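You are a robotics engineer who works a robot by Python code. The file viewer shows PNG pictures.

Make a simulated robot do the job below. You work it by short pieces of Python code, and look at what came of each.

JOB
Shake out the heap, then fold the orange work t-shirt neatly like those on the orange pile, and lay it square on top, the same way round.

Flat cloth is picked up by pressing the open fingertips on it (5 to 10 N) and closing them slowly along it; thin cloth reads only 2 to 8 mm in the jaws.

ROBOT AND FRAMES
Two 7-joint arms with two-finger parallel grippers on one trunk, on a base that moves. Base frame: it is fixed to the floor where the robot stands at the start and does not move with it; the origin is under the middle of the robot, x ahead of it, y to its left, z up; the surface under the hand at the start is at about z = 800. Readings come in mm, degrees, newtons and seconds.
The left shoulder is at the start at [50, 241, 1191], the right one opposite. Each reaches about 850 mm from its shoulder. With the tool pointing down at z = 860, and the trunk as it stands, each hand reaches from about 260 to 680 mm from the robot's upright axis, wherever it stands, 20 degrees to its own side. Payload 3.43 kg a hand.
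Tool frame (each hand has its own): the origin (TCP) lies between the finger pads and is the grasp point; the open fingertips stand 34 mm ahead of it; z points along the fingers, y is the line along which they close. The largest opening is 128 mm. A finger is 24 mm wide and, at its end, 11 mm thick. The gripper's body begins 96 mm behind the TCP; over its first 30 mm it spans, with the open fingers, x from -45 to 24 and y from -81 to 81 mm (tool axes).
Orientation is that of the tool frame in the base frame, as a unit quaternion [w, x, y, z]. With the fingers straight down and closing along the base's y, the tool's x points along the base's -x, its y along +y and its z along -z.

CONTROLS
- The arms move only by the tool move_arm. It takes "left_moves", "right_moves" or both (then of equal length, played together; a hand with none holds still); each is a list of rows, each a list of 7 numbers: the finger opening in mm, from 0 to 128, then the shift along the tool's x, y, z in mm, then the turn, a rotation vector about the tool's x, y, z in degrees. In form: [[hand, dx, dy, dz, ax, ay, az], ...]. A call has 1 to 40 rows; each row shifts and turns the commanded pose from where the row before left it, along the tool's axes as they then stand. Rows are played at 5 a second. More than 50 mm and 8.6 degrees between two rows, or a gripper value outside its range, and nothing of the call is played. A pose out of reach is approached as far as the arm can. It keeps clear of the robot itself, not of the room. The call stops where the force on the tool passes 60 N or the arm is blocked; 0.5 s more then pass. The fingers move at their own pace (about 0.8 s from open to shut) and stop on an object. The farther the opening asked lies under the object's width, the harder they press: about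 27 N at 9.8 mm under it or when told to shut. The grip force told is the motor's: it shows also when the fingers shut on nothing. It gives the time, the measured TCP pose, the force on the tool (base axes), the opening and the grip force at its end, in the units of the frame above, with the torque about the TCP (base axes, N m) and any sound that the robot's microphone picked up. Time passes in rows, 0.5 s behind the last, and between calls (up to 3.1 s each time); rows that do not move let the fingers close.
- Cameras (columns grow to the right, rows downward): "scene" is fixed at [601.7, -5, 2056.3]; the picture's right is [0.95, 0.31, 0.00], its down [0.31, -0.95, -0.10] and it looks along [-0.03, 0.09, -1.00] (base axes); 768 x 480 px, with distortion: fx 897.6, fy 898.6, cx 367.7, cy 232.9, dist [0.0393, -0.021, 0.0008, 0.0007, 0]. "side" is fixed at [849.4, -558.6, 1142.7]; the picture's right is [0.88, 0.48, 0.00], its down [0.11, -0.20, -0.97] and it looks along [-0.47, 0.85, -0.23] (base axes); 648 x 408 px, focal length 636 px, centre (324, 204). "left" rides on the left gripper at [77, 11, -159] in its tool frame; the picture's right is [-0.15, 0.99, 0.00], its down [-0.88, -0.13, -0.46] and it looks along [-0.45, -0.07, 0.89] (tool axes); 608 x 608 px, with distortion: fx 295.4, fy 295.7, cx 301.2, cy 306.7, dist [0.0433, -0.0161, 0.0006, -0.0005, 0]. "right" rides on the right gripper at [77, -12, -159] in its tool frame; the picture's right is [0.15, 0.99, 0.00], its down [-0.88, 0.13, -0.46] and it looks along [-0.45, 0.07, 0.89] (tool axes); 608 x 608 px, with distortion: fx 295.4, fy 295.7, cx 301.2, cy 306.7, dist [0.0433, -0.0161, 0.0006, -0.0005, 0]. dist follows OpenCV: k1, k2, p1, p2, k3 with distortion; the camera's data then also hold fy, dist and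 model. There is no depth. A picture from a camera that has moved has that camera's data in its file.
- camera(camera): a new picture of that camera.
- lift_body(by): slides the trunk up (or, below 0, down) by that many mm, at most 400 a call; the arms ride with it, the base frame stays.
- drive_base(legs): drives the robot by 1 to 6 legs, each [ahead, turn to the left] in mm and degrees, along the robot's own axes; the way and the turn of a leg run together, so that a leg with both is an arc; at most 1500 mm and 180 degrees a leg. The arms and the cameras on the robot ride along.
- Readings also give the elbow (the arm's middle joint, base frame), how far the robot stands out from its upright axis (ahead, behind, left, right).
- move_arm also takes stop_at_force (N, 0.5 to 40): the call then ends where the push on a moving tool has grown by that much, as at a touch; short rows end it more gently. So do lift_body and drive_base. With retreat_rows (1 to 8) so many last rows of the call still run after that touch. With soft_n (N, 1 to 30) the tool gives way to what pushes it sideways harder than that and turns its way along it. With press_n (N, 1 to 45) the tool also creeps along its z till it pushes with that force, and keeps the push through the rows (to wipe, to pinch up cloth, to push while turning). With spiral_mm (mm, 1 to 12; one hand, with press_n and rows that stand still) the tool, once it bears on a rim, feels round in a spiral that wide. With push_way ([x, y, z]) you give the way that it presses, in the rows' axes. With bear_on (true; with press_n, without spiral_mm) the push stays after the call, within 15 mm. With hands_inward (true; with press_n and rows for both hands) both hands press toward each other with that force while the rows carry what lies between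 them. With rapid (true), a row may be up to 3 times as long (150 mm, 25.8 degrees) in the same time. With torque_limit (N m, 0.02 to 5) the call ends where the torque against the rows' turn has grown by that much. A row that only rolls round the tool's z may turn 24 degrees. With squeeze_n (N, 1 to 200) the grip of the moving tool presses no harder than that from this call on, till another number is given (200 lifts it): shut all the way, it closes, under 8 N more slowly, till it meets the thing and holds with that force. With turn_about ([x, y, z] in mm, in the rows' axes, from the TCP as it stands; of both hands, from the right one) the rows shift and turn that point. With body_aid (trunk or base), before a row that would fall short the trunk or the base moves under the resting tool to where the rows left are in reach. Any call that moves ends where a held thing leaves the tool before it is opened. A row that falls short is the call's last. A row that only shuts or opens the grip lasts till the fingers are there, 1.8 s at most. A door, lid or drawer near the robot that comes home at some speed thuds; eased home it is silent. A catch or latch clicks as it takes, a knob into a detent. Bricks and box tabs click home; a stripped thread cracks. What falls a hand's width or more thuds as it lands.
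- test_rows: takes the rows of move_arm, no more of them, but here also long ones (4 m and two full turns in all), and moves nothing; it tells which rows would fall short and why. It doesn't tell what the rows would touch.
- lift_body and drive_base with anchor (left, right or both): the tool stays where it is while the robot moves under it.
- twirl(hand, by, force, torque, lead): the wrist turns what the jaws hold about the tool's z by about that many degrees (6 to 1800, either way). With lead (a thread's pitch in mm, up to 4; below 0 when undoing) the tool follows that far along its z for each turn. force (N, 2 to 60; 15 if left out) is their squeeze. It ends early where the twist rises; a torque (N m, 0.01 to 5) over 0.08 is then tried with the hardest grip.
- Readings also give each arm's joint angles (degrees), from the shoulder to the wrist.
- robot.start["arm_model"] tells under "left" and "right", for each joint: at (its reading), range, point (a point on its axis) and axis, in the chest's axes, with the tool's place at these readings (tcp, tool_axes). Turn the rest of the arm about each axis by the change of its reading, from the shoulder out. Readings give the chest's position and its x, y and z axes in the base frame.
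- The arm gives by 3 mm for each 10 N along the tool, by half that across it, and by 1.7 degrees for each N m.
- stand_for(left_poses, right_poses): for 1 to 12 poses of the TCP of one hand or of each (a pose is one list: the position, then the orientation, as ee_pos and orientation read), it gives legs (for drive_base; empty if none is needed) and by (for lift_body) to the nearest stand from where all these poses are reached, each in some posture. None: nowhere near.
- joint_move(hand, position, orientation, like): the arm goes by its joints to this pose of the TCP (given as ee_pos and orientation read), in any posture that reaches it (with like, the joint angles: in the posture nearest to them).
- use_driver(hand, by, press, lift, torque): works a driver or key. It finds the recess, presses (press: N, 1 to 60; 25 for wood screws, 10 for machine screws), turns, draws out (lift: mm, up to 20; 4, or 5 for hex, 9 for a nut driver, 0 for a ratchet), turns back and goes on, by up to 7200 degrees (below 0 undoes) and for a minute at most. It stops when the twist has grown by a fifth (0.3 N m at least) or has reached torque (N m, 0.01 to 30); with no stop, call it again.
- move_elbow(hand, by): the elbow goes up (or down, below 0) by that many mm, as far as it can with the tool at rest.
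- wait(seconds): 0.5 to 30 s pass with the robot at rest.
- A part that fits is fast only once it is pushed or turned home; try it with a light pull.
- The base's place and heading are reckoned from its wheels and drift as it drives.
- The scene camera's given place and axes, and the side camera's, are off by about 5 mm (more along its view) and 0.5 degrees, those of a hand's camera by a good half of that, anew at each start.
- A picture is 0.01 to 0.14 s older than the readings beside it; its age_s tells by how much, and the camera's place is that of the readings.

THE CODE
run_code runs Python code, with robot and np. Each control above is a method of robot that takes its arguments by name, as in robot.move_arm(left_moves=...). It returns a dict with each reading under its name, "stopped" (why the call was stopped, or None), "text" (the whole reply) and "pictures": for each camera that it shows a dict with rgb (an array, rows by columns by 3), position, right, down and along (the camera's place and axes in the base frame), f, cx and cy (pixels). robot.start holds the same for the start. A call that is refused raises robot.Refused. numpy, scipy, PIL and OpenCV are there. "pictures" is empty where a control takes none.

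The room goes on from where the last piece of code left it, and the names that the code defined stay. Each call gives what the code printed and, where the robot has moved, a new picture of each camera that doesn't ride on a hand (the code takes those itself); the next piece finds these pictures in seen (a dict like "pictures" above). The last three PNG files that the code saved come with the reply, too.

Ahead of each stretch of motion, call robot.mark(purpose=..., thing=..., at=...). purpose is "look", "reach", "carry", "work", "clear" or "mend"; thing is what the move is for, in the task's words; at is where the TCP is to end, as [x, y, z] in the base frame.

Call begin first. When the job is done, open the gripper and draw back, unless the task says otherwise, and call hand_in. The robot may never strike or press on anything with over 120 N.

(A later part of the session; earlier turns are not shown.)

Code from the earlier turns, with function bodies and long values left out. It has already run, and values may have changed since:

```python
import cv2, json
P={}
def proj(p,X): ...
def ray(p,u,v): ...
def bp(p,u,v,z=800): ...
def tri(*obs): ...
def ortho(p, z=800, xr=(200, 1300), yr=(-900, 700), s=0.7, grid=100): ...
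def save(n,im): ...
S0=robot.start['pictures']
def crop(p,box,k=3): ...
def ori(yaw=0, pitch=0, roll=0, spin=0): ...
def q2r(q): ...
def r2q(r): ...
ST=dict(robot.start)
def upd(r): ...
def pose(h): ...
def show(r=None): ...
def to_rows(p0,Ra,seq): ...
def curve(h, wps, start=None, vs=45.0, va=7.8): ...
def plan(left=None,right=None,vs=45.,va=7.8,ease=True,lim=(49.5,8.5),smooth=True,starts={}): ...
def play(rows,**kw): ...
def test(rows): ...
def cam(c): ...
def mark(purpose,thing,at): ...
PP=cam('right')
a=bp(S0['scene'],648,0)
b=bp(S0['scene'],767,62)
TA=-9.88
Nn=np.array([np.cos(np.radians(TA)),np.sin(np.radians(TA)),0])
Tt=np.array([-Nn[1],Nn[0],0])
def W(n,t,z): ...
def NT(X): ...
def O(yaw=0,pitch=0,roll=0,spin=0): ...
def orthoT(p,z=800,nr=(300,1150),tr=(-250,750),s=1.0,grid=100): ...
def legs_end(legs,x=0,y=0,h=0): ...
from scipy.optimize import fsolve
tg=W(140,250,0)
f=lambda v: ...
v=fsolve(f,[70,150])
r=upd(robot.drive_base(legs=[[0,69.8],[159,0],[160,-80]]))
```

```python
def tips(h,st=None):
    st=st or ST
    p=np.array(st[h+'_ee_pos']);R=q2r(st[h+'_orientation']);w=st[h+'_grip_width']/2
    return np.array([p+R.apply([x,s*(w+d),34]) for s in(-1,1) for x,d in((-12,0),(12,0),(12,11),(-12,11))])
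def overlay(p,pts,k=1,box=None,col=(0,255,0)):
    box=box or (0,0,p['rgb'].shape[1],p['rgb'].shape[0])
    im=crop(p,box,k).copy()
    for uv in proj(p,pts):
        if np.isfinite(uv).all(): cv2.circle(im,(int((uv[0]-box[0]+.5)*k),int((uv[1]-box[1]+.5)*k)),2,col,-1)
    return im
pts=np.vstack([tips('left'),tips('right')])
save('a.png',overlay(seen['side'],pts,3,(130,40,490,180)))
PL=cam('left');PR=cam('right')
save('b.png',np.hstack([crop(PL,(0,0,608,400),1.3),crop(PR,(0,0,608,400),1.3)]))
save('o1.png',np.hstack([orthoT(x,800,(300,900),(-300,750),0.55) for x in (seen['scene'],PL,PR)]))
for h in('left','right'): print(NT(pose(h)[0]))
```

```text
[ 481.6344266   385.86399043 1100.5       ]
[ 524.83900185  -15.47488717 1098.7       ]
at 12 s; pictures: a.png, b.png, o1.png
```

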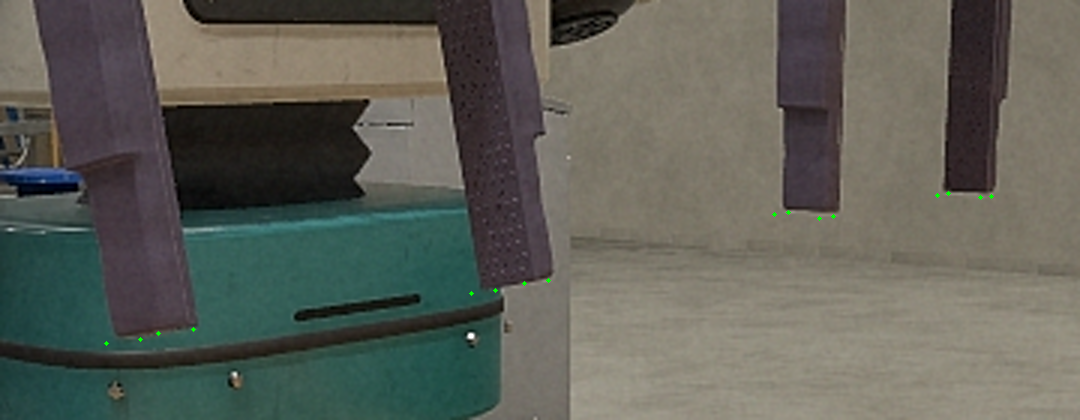

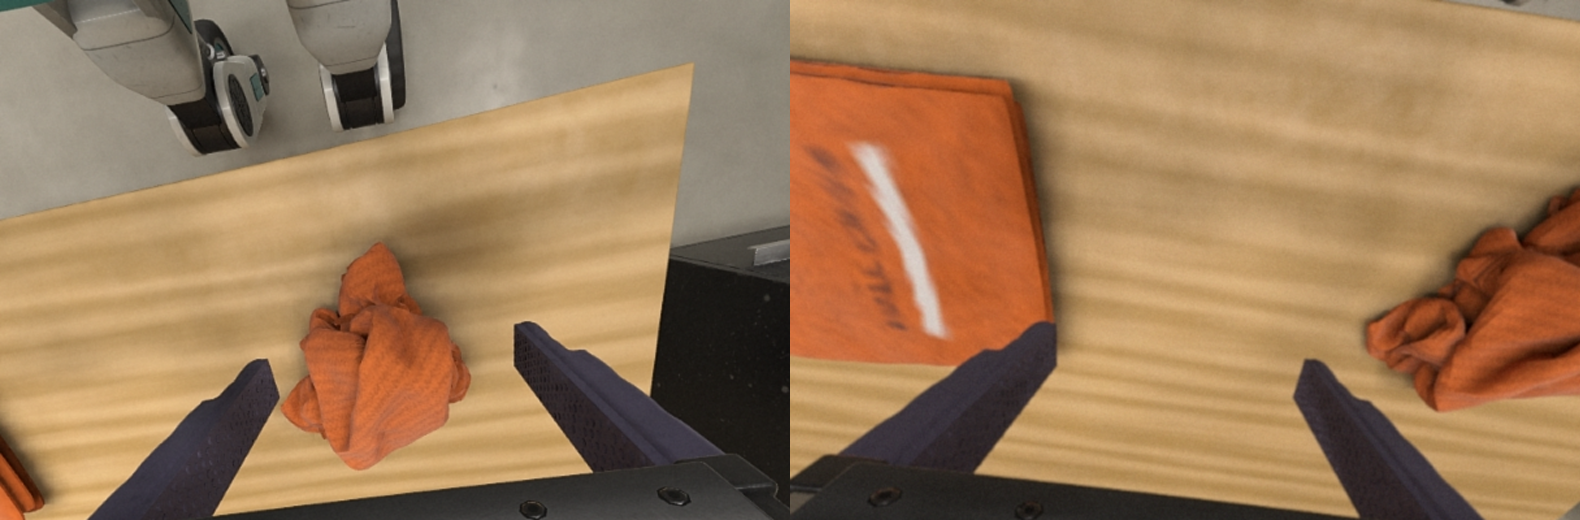

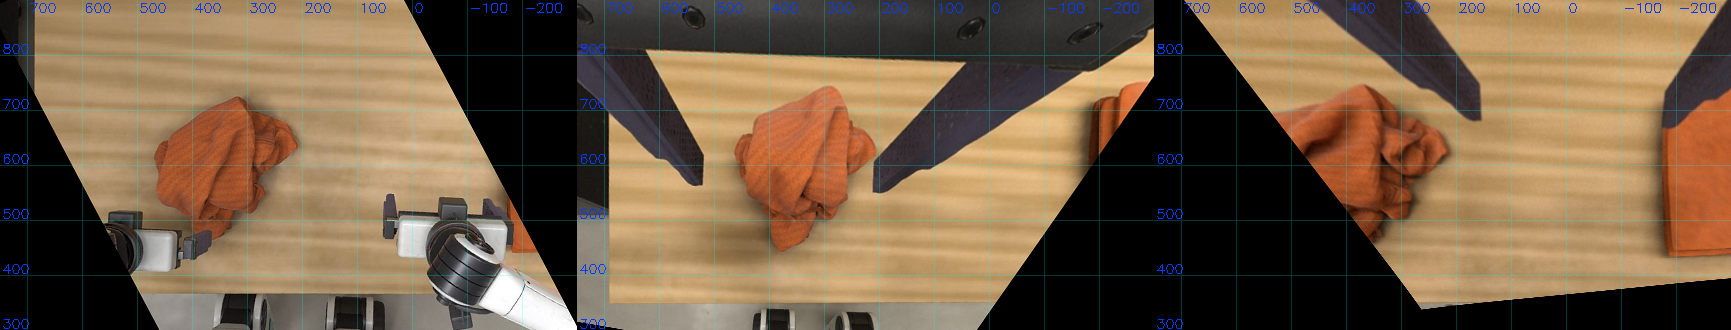

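```python
def enh(im,g=1.0):
    l=cv2.cvtColor(im,cv2.COLOR_RGB2LAB);l[...,0]=cv2.createCLAHE(2.5,(4,4)).apply(l[...,0]);return cv2.cvtColor(l,cv2.COLOR_LAB2RGB)
def avgcam(c,n=6):
    ps=[cam(c) for _ in range(n)];p=dict(ps[0]);p['rgb']=np.mean([q['rgb'] for q in ps],0).round().astype(np.uint8);return p
PL=avgcam('left');PR=avgcam('right');SD=avgcam('side');SC=avgcam('scene')
save('a.png',enh(crop(PL,(200,175,380,375),5)))
save('b.png',enh(crop(PR,(430,130,608,330),5)))
save('c.png',enh(crop(SD,(385,190,575,370),5)))
```

```text
at 12 s; pictures: a.png, b.png, c.png
```

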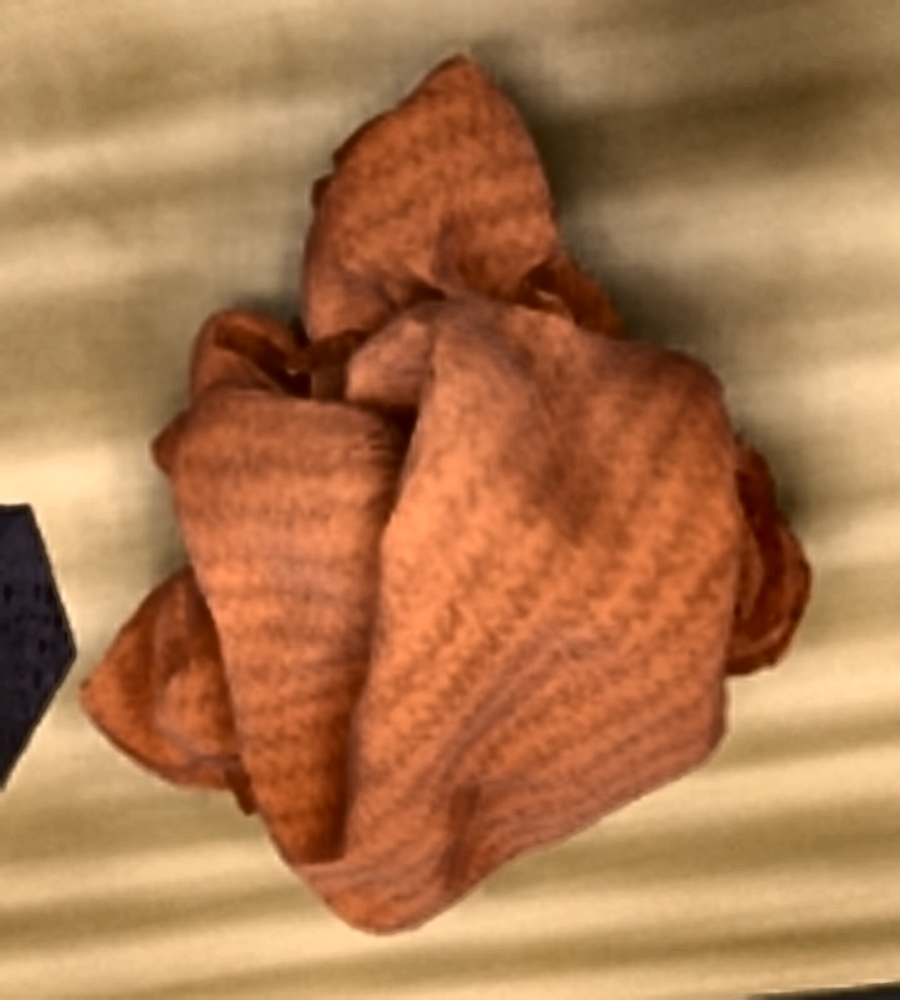

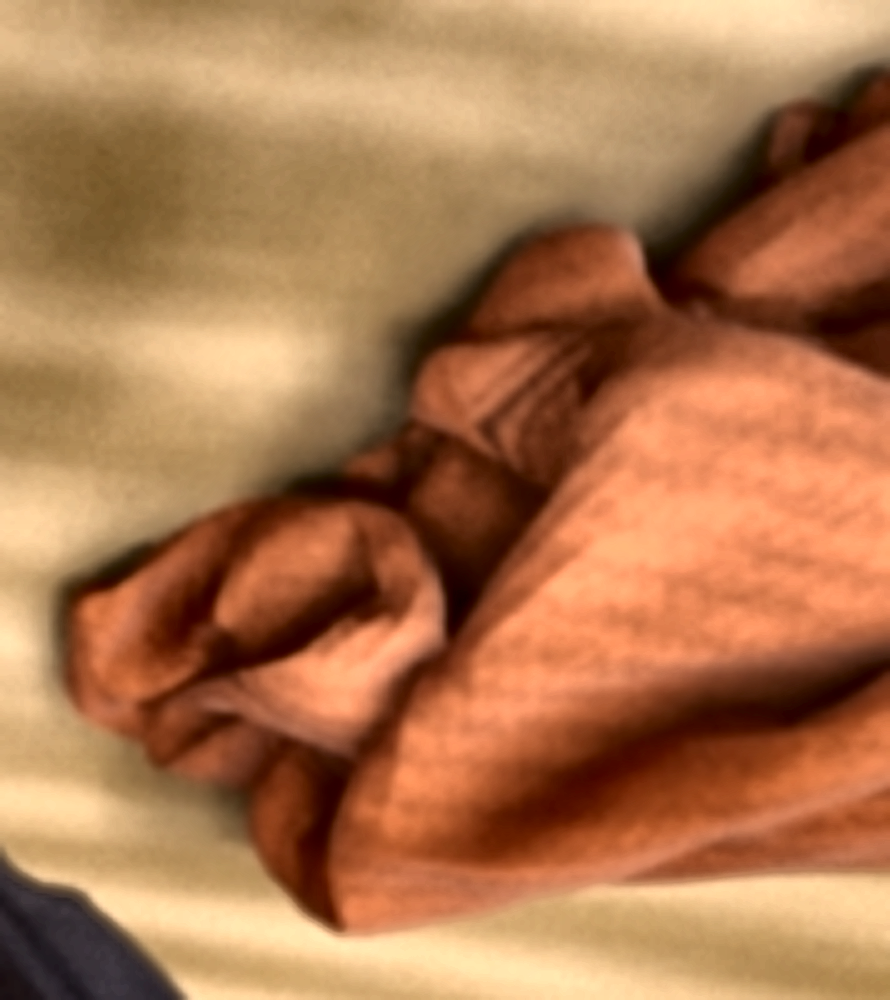

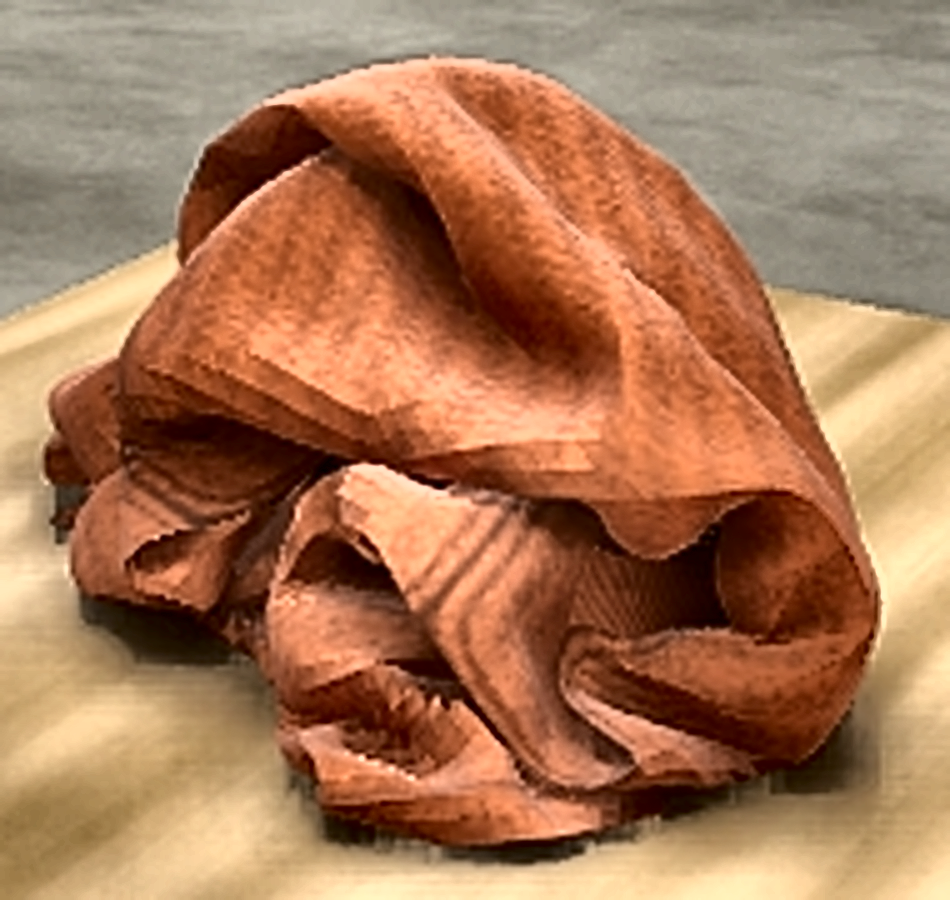

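```python
X,e=tri((SC,428.75,203.75),(SD,457,283.6));print(NT(X),e)
X,e=tri((SC,445,237),(SD,385+425/5,190+615/5));print(NT(X),e)
X,e=tri((SC,350+450/4,55+655/4),(SD,385+505/5,190+510/5));print(NT(X),e)
tgt=W(612,215,950)
rows=plan(right=[(tgt,O(25,15),70)])
mark('reach','the heap',tgt)
r=play(rows)
PR=avgcam('right')
save('a.png',enh(crop(PR,(100,60,520,400),3)))
```

```text
[595.92063582 273.21008846 864.99477621] [np.float64(2.5153327509030987), np.float64(2.5153327509032186)]
[632.91655844 244.38388664 845.66279857] [np.float64(1.3573598504182365), np.float64(1.3573598504182485)]
[640.00507195 273.96428707 864.55689683] [np.float64(3.1142364961630906), np.float64(3.1142364961633424)]
t 13.8 stopped None base [177.4, 224.6, -12.0] trunk [-362.0, 39.0]
  left [540.1, 298.3, 1100.6] z [ 0.  0. -1.] y [0.21 0.98 0.  ] F [0.5, -0.4, 0.5] w 128.0 gf 0.0 J [109.9, 42.6, -82.3, 120.2, 113.7, -100.4, 80.8] el [536.0, 592.0, 1275.0]
  right [639.0, 107.7, 949.3] z [ 0.24  0.06 -0.97] y [-0.26  0.97 -0.  ] F [0.5, -0.8, 0.0] w 69.7 gf 0.1 J [90.7, 20.9, -93.1, 99.7, -101.5, 78.2, -126.9] el [445.0, -175.0, 1193.0]
at 14 s; pictures: scene, side, a.png
```

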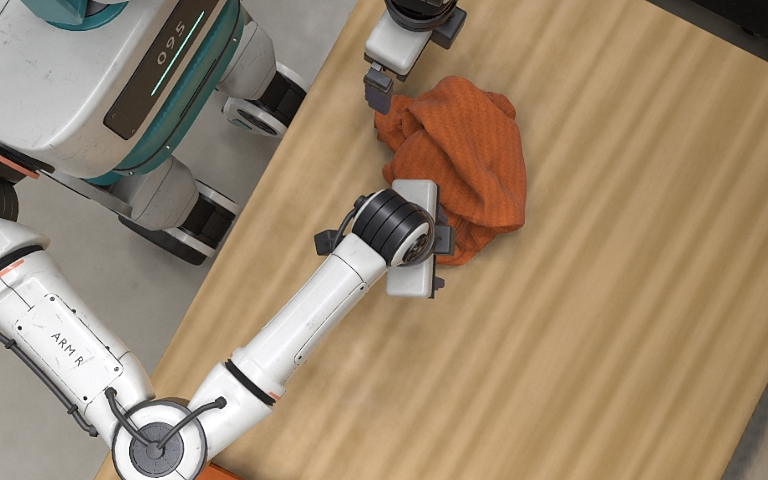

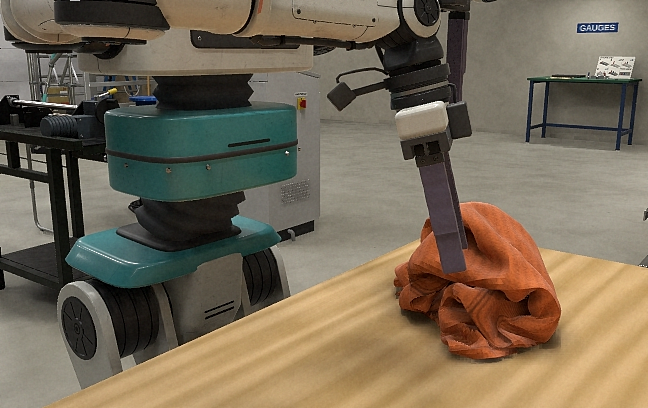

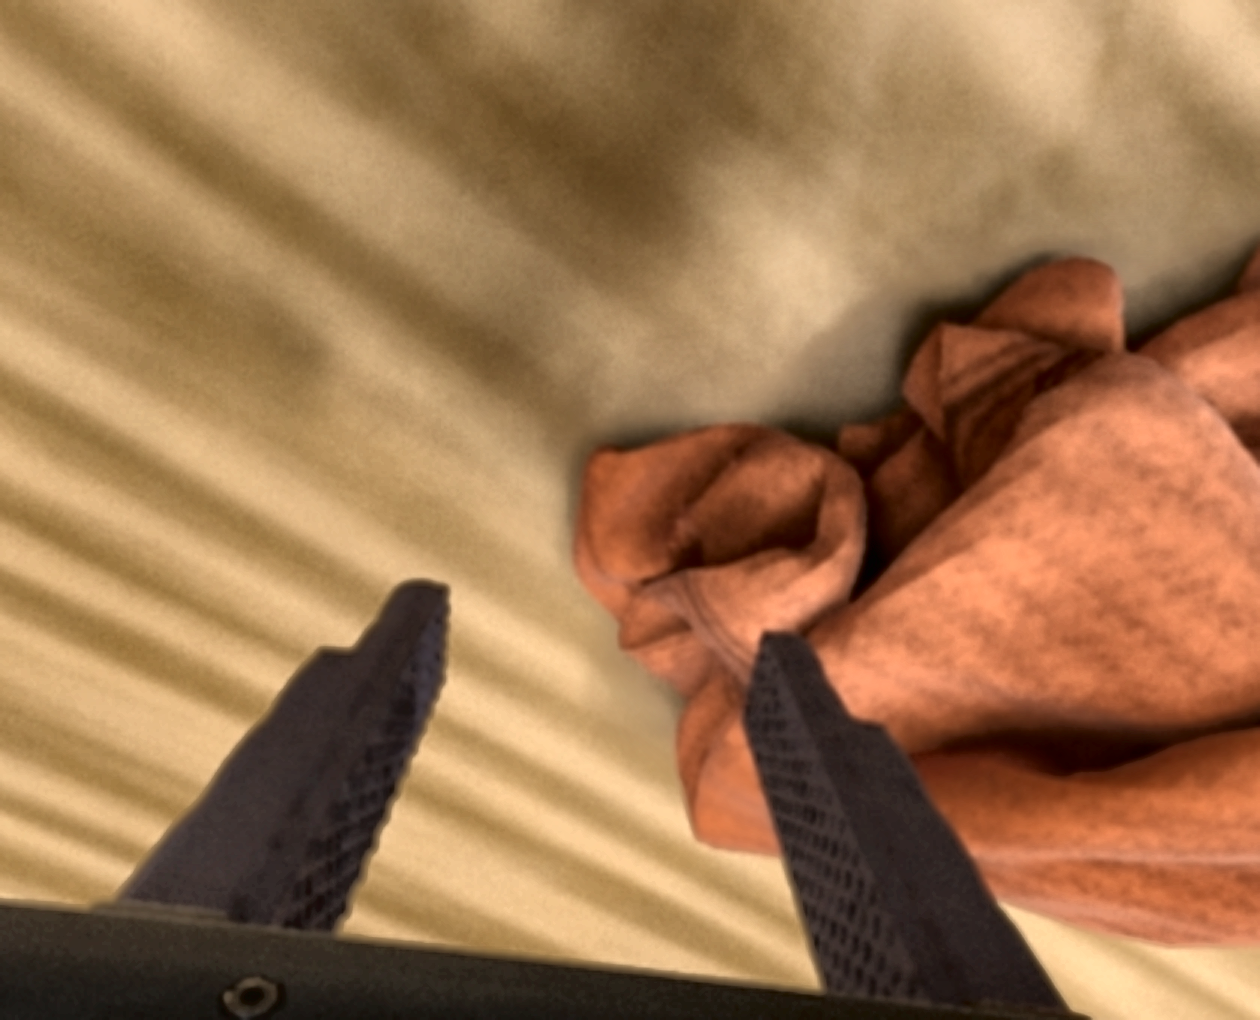

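```python
def tipto(tip,R): return np.array(tip)-R.apply([0,0,34])
R=O(25,15);tgt=tipto(W(630,240,818),R)
mark('reach','the orange work t-shirt',tgt)
r=play(plan(right=[(tgt,R,60)],vs=35))
r=play({'right_moves':[[0,0,0,0,0,0,0]]})
PR=cam('right');save('a.png',crop(PR,(100,60,520,400),2))
```

```text
t 15.1 stopped None base [177.4, 224.6, -12.0] trunk [-362.0, 39.0]
  left [540.1, 298.3, 1100.7] z [ 0.  0. -1.] y [0.21 0.98 0.  ] F [0.6, -0.3, 0.6] w 128.0 gf 0.0 J [109.9, 42.6, -82.3, 120.2, 113.7, -100.4, 80.8] el [536.0, 592.0, 1275.0]
  right [653.9, 126.1, 851.1] z [ 0.25  0.07 -0.97] y [-0.26  0.96 -0.  ] F [0.2, -1.4, 1.9] w 59.6 gf 0.0 J [81.3, 15.6, -99.4, 91.4, -111.3, 69.3, -126.3] el [454.0, -149.0, 1141.0]
t 20.2 stopped None base [177.4, 224.6, -12.0] trunk [-362.0, 39.0]
  left [540.2, 298.3, 1100.6] z [ 0.  0. -1.] y [0.21 0.98 0.  ] F [0.6, -0.3, 0.8] w 128.0 gf 0.1 J [109.9, 42.6, -82.3, 120.2, 113.7, -100.4, 80.8] el [536.0, 593.0, 1275.0]
  right [654.2, 125.6, 851.4] z [ 0.25  0.07 -0.96] y [-0.26  0.96 -0.  ] F [-0.7, -0.1, 0.9] w 2.0 gf 5.3 J [81.4, 15.7, -99.3, 91.5, -111.3, 69.2, -126.5] el [454.0, -149.0, 1141.0]
at 20 s; pictures: scene, side, a.png
```

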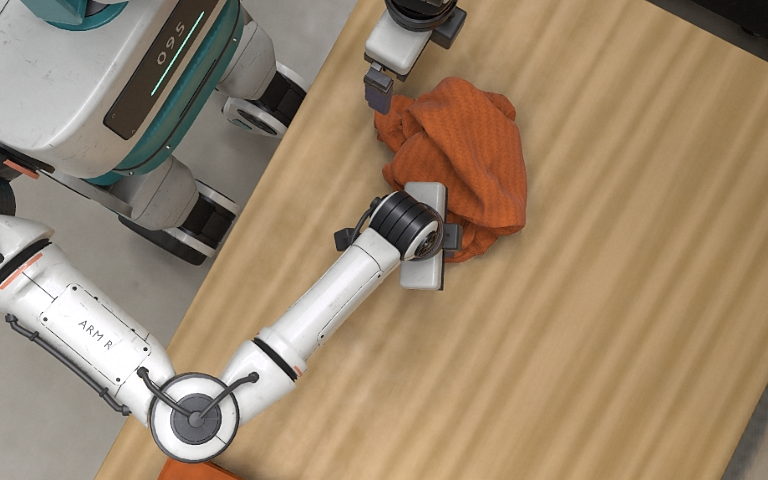

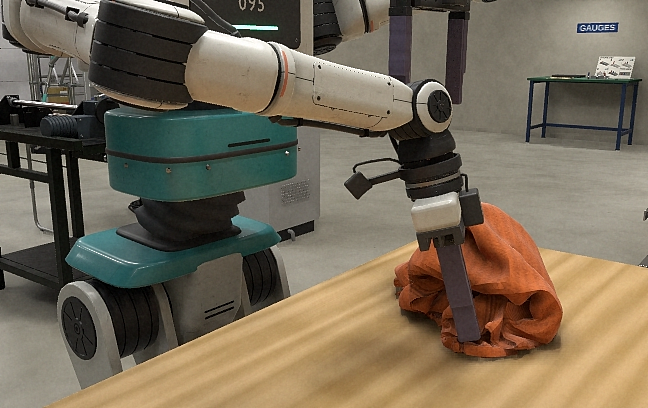

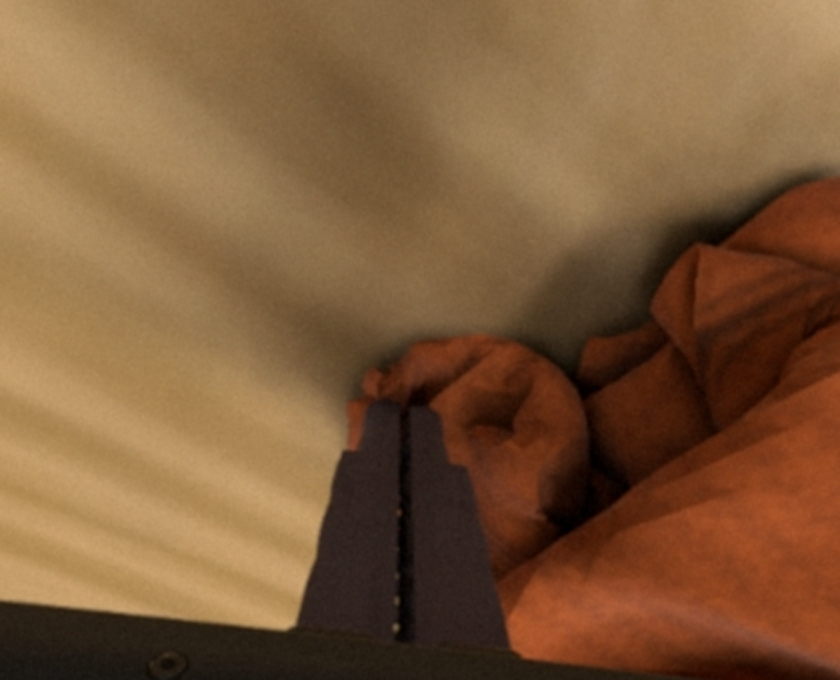

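```python
hi=W(640,220,1690)
rows=plan(right=[(W(620,215,1150),O(20,35),0),(W(630,215,1450),O(20,70)),(hi,O(25,92))])
r=test(rows)
rl=plan(left=[(W(430,570,1130),O(-50,65))]);r=test(rl)
```

```text
20 rows: every row is in reach
12 rows: left hand would fall short: row 6, 7, 8, 9, 10, 11 (row 6: joint 4 at its end (1 is at the shoulder); short by 18.0 mm and 7.0 degrees; another posture of the arm reaches the last pose; with body_aid the robot looks for a place from which the rows are in reach)
at 20 s; pictures: scene, side
```

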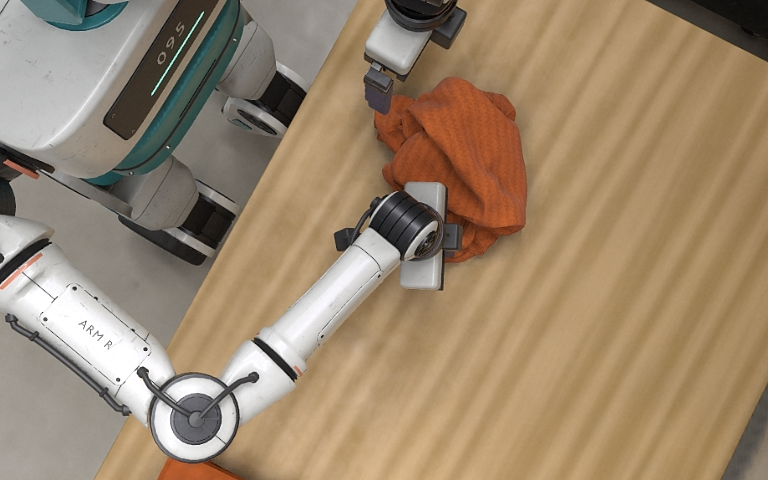

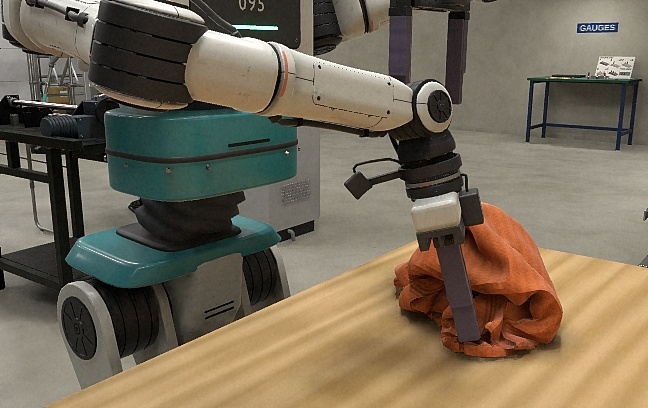

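```python
rows=plan(right=[(W(620,215,1150),O(20,35),0),(W(630,215,1450),O(20,70)),(hi,O(25,92))],left=[(W(560,560,1130),O(-20,20)),(W(590,620,1150),O(-45,45)),(W(590,620,1150),O(-70,70))])
r=test(rows)
if 'every row' in r['text']:
    mark('work','shake out the heap',hi)
    r=play(rows)
    PL=cam('left');PR=cam('right');save('a.png',np.hstack([PL['rgb'],PR['rgb']]))
```

```text
20 rows: every row is in reach
t 23.5 stopped stopped in row 15 (right hand): the held thing left the tool; the commanded pose is now the measured one base [177.4, 224.6, -12.0] trunk [-361.0, 40.0]
  left [687.6, 509.6, 1149.0] z [ 0.4  -0.6  -0.69] y [ 0.83  0.56 -0.  ] F [-1.9, -1.4, -0.8] w 128.0 gf 0.1 J [98.4, 93.9, -74.8, 106.4, 119.0, -72.3, -29.4] el [336.0, 753.0, 1195.0]
  right [657.4, 103.1, 1460.7] z [ 0.93  0.17 -0.33] y [-0.18  0.98  0.  ] F [0.0, -1.1, -0.7] w 0.1 gf 0.1 J [128.2, 24.6, -67.1, 93.9, -107.9, 81.2, -126.1] el [368.0, -179.0, 1375.0]
at 24 s; pictures: scene, side, a.png
```

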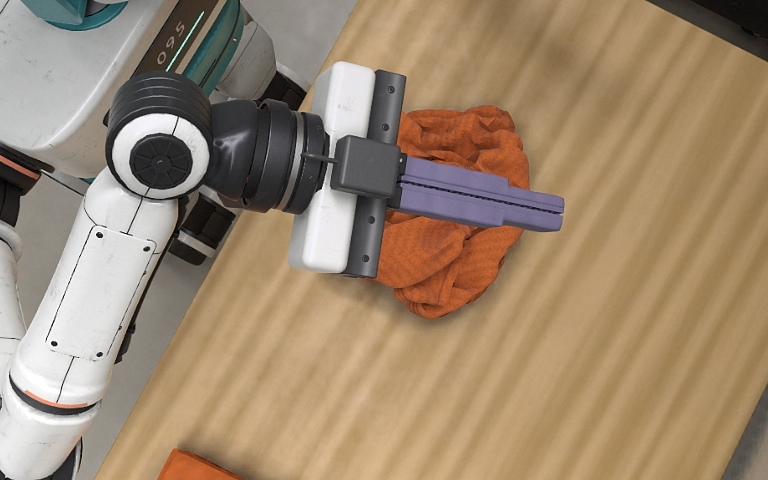

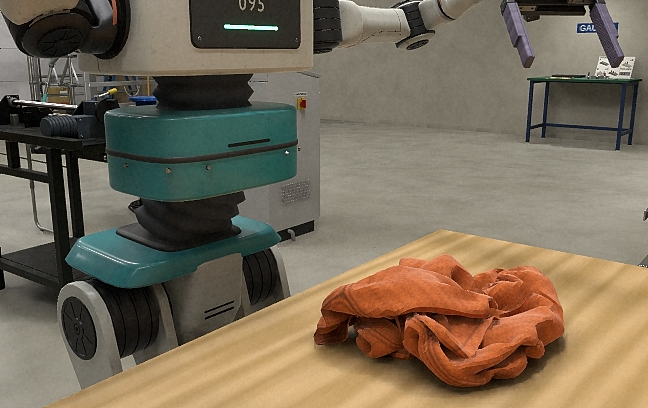

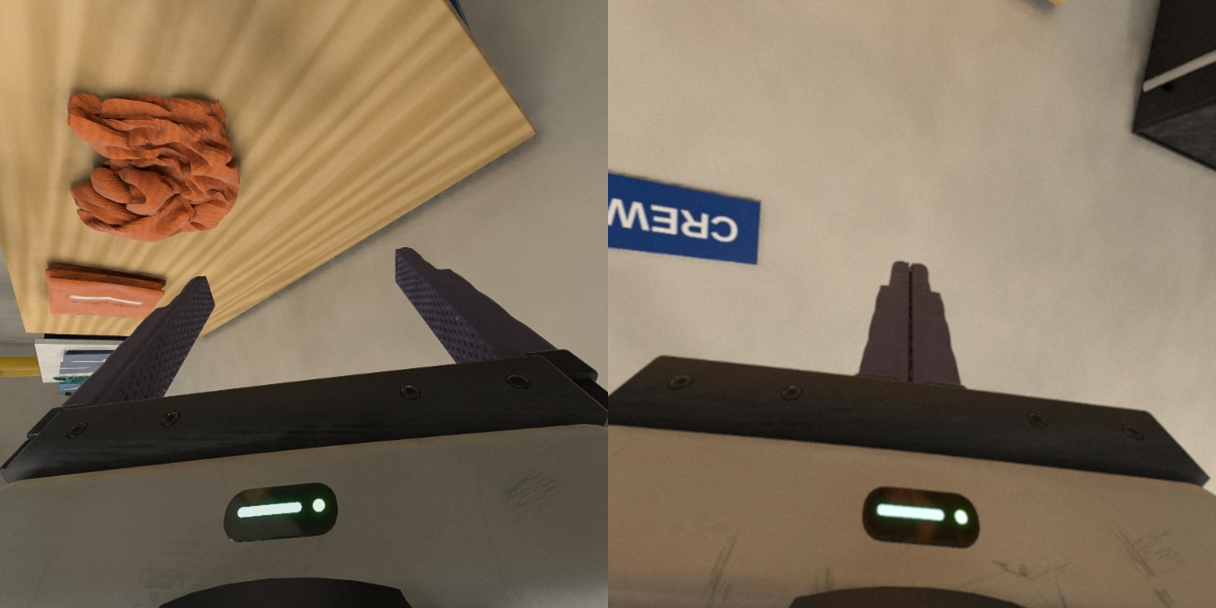

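```python
PL=avgcam('left');SD=avgcam('side');SC=avgcam('scene')
save('a.png',enh(crop(PL,(55,75,255,255),5)))
save('b.png',enh(crop(SD,(300,240,580,400),4)))
save('c.png',enh(crop(SC,(350,90,550,330),4)))
print(ST['text'])
```

```text
t: 23.5
left_ee_pos: [687.6, 509.6, 1149.0]
left_orientation: [0.345, 0.434, 0.812, -0.185]
left_force: [-1.9, -1.4, -0.8]
left_torque: [0.0, -0.29, 0.53]
left_grip_width: 128.0
left_grip_force: 0.1
left_joint angles: [98.4, 93.9, -74.8, 106.4, 119.0, -72.3, -29.4]
left_elbow: [336.0, 753.0, 1195.0]
right_ee_pos: [657.4, 103.1, 1460.7]
right_orientation: [0.578, -0.071, 0.812, 0.052]
right_force: [0.0, -1.1, -0.7]
right_torque: [0.34, 0.02, 0.15]
right_grip_width: 0.1
right_grip_force: 0.1
right_joint angles: [128.2, 24.6, -67.1, 93.9, -107.9, 81.2, -126.1]
right_elbow: [368.0, -179.0, 1375.0]
left joints allow a turn about the tool's z of: [140.0, -200.0]
right joints allow a turn about the tool's z of: [320.0, -40.0]
trunk travel left (down, up): [-361.0, 40.0]
robot x, y, heading: [177.4, 224.6, -12.0]
stands out: [530.0, 280.0, 600.0, 420.0]
chest position: [175.2, 223.0, 1189.8]
chest axes: [[0.9781, -0.208, 0.0], [0.208, 0.9781, -0.0001], [0.0, 0.0001, 1.0]]
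stopped in row 15 (right hand): the held thing left the tool; the commanded pose is now the measured one
at 25 s; pictures: a.png, b.png, c.png
```

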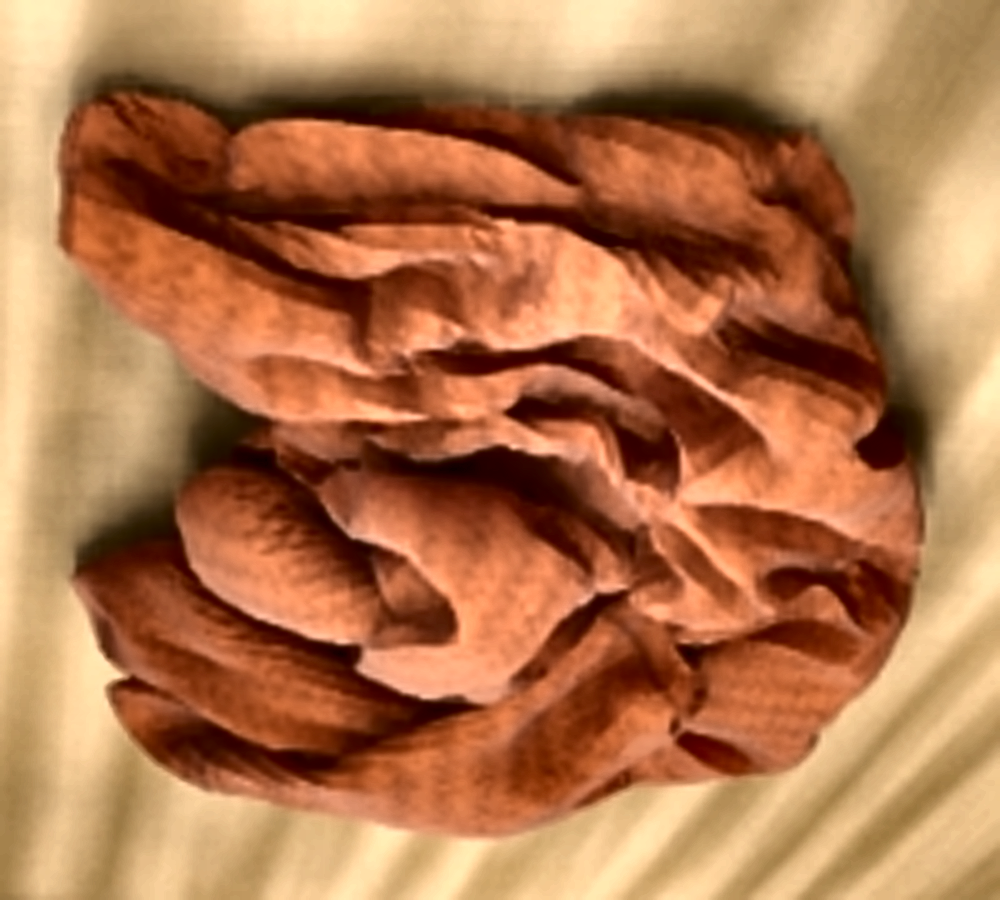

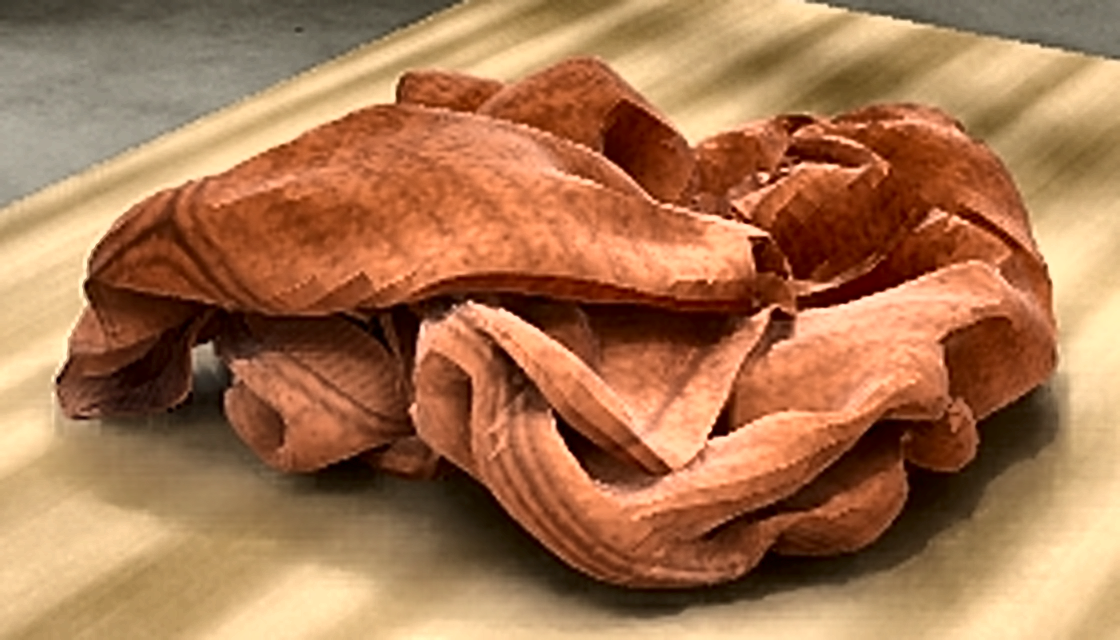

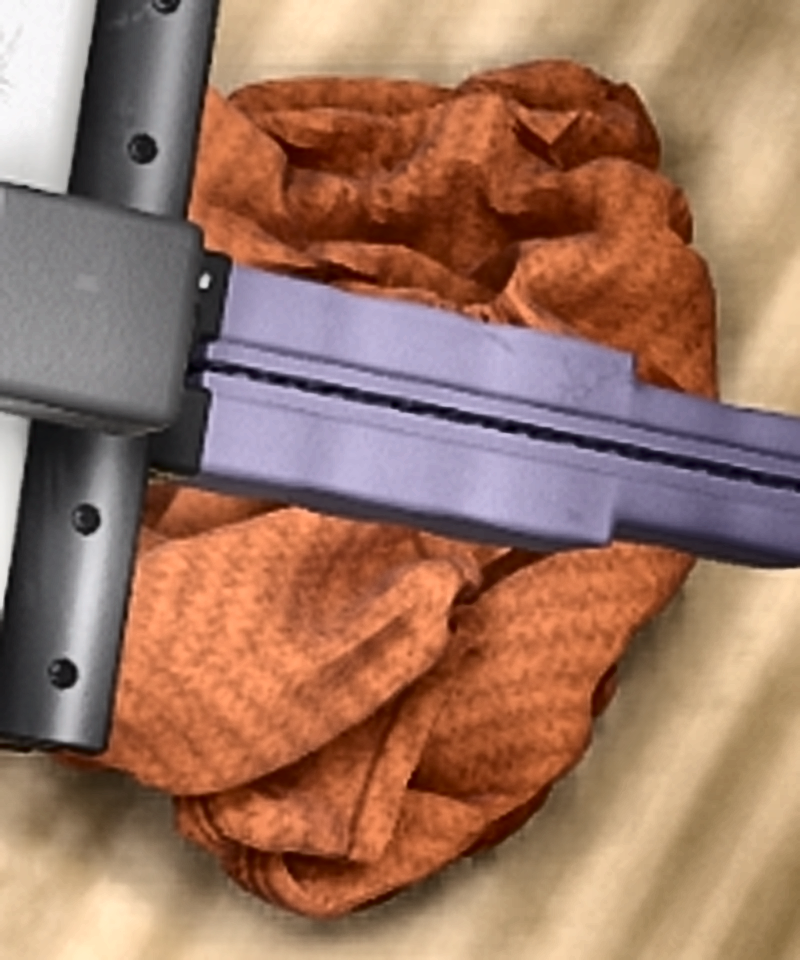

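```python
tg=W(520,0,1080)
mark('mend','the orange work t-shirt',tg)
r=play(plan(right=[(tg,O(40,30),0)]),squeeze_n=30)
SC=avgcam('scene');PR=avgcam('right')
save('c.png',enh(crop(SC,(320,90,550,330),4)))
save('a.png',enh(crop(PR,(200,30,608,380),2.5)))
```

```text
t 27.6 stopped None base [177.4, 224.6, -12.0] trunk [-361.0, 40.0]
  left [687.6, 509.5, 1149.0] z [ 0.4 -0.6 -0.7] y [ 0.83  0.56 -0.  ] F [-1.4, -1.7, -0.4] w 128.0 gf 0.0 J [98.4, 93.9, -74.8, 106.5, 119.0, -72.3, -29.3] el [336.0, 753.0, 1195.0]
  right [511.7, -88.2, 1079.2] z [ 0.43  0.25 -0.87] y [-0.51  0.86 -0.  ] F [0.8, 0.9, -0.1] w 0.1 gf 0.1 J [90.9, 78.5, -69.3, 132.5, -82.0, 76.5, -166.4] el [190.0, -333.0, 1198.0]
at 28 s; pictures: scene, side, c.png, a.png
```

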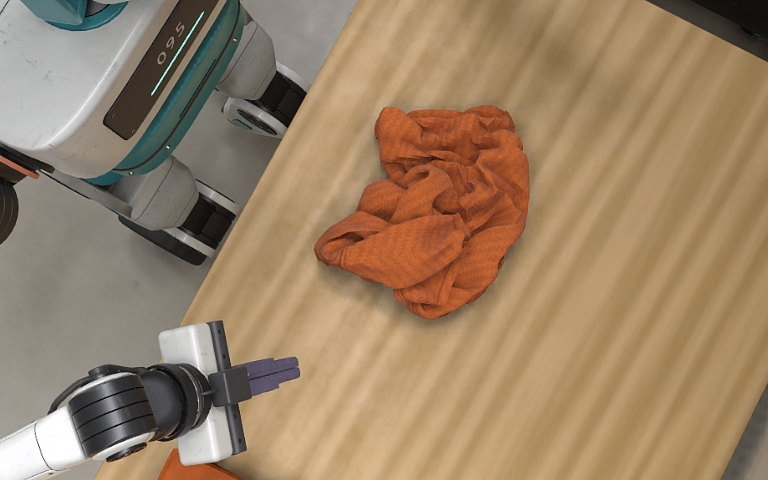

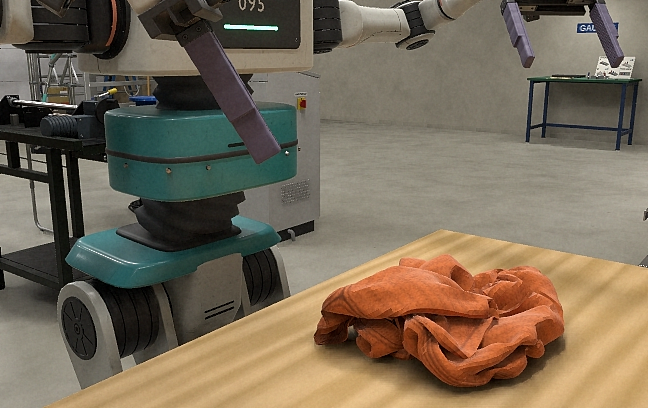

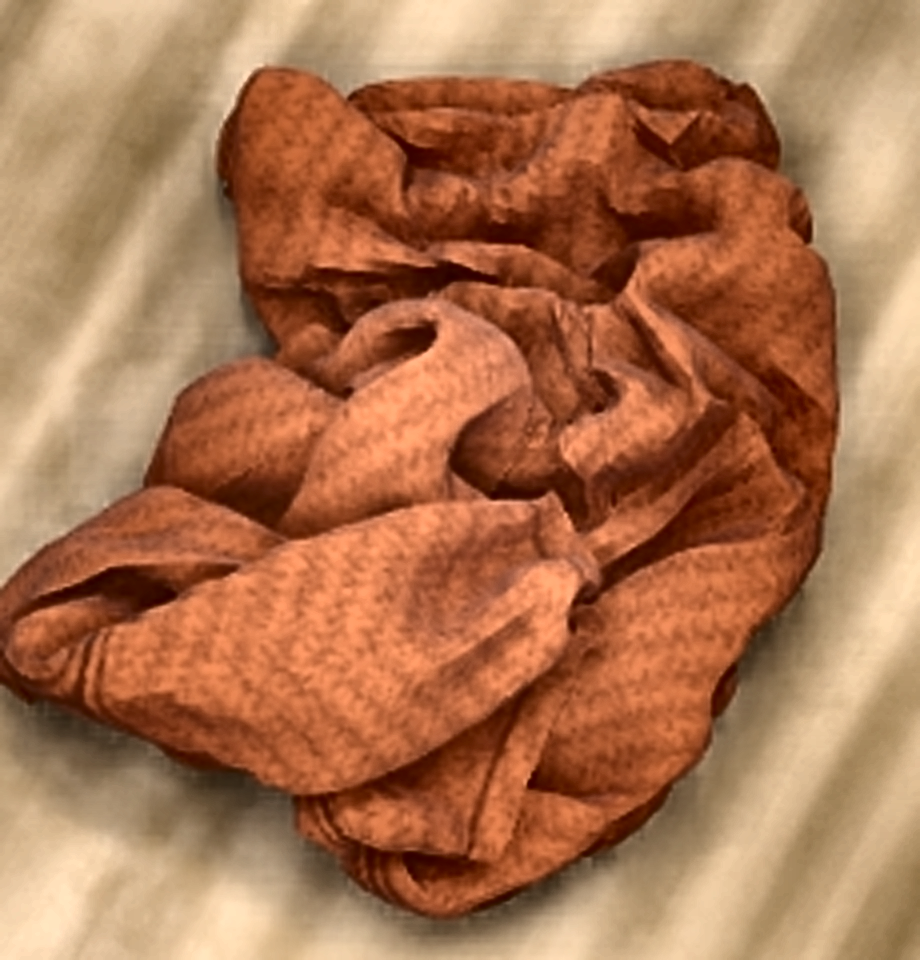

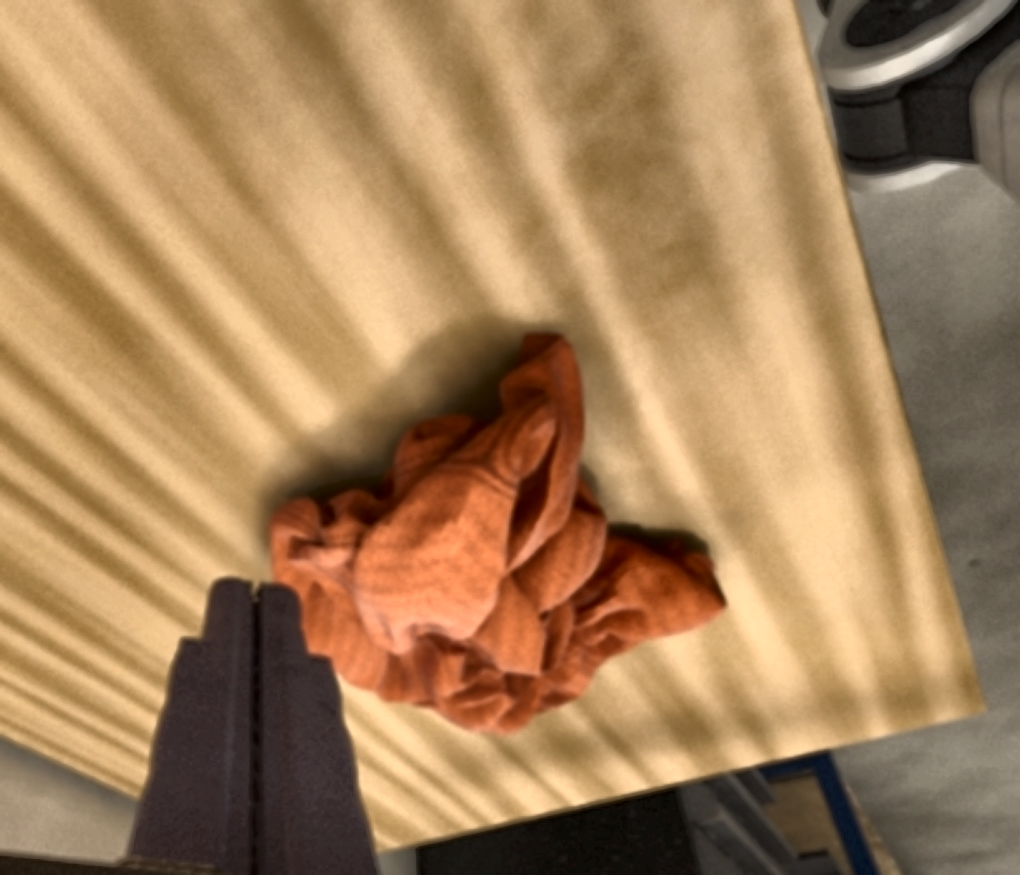

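```python
X,e=tri((SC,320+85/4,90+672/4),(SD,300+185/4,240+195/4),(PR,200+490/2.5,30+465/2.5));print('T',NT(X),e)
X,e=tri((SC,320+590/4,90+580/4),(SD,300+775/4,240+245/4));print('cuff',NT(X),e)
X,e=tri((SC,314.5,248),(SD,300+88/4,240+280/4));print('tip',NT(X),e)
save('o1.png',enh(orthoT(SC,845,(420,780),(50,480),2.2,50)))
```

```text
T [518.55604598 151.93841002 871.08692966] [np.float64(6.5036684959960995), np.float64(4.651188973176916), np.float64(7.599091369050729)]
cuff [656.46430529 258.36113911 861.92653412] [np.float64(2.636289882042466), np.float64(2.636289882042466)]
tip [485.06093327 149.24686788 841.7097921 ] [np.float64(0.27181181242835933), np.float64(0.27181181242840147)]
at 28 s; pictures: o1.png
```

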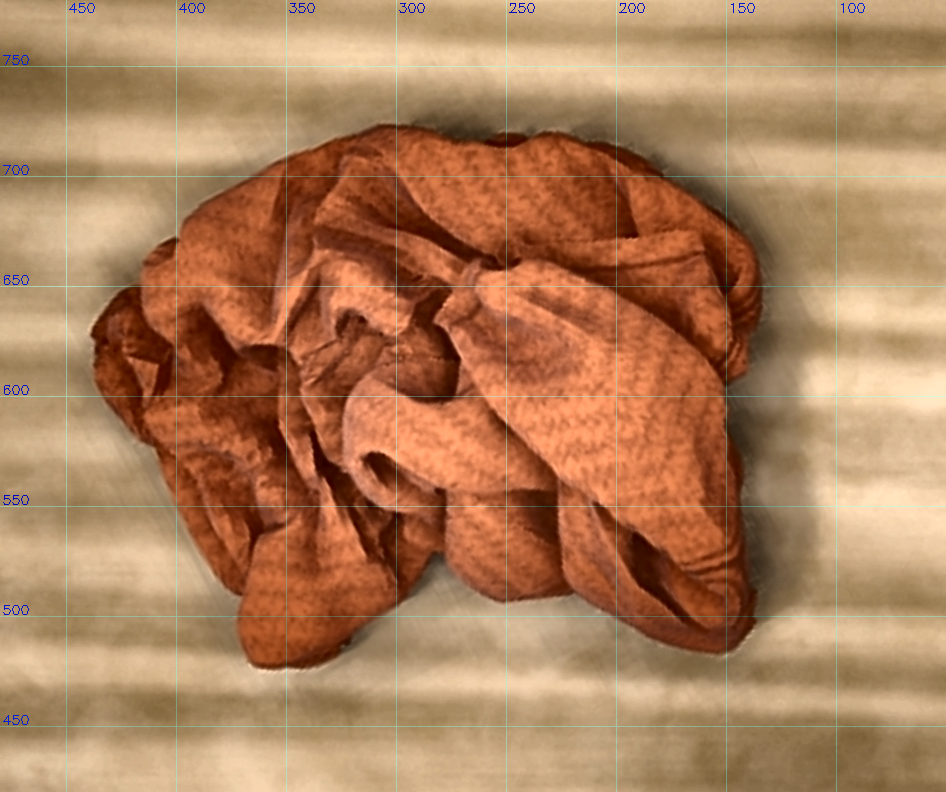

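```python
R=O(25,12);tgt=tipto(W(519,166,810),R)
rows=plan(right=[(tgt+[-8,-12,110],R,90),(tgt,R,90)],vs=40)
r=test(rows)
mark('mend','the orange work t-shirt',tgt)
r=play(rows)
PR=cam('right')
r=play({'right_moves':[[0,0,0,0,0,0,0]]},squeeze_n=30)
PR2=cam('right');save('a.png',np.hstack([crop(x,(100,60,520,400),1.7) for x in (PR,PR2)]))
```

```text
9 rows: every row is in reach
t 29.8 stopped None base [177.4, 224.6, -12.0] trunk [-361.0, 40.0]
  left [687.2, 509.5, 1149.2] z [ 0.4 -0.6 -0.7] y [ 0.83  0.56 -0.  ] F [-0.9, -1.7, -0.4] w 128.0 gf 0.0 J [98.6, 93.8, -74.6, 106.4, 119.0, -72.6, -29.1] el [337.0, 753.0, 1193.0]
  right [534.0, 73.5, 846.0] z [ 0.21  0.07 -0.98] y [-0.26  0.97  0.01] F [0.9, -0.3, 7.2] w 89.7 gf 0.0 J [76.0, 33.0, -97.7, 119.7, -118.8, 76.4, -116.3] el [399.0, -227.0, 1120.0]
t 32.8 stopped None base [177.4, 224.6, -12.0] trunk [-361.0, 40.0]
  left [687.4, 509.5, 1149.1] z [ 0.4 -0.6 -0.7] y [ 0.83  0.56 -0.  ] F [-0.4, -2.1, -0.7] w 128.0 gf 0.1 J [98.6, 93.8, -74.6, 106.3, 119.0, -72.6, -29.1] el [337.0, 753.0, 1193.0]
  right [533.7, 72.7, 844.7] z [ 0.2   0.06 -0.98] y [-0.26  0.97  0.01] F [0.9, 0.8, 1.0] w 6.2 gf 20.8 J [76.0, 32.8, -97.8, 119.5, -118.7, 76.7, -116.5] el [399.0, -226.0, 1120.0]
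at 33 s; pictures: scene, side, a.png
```

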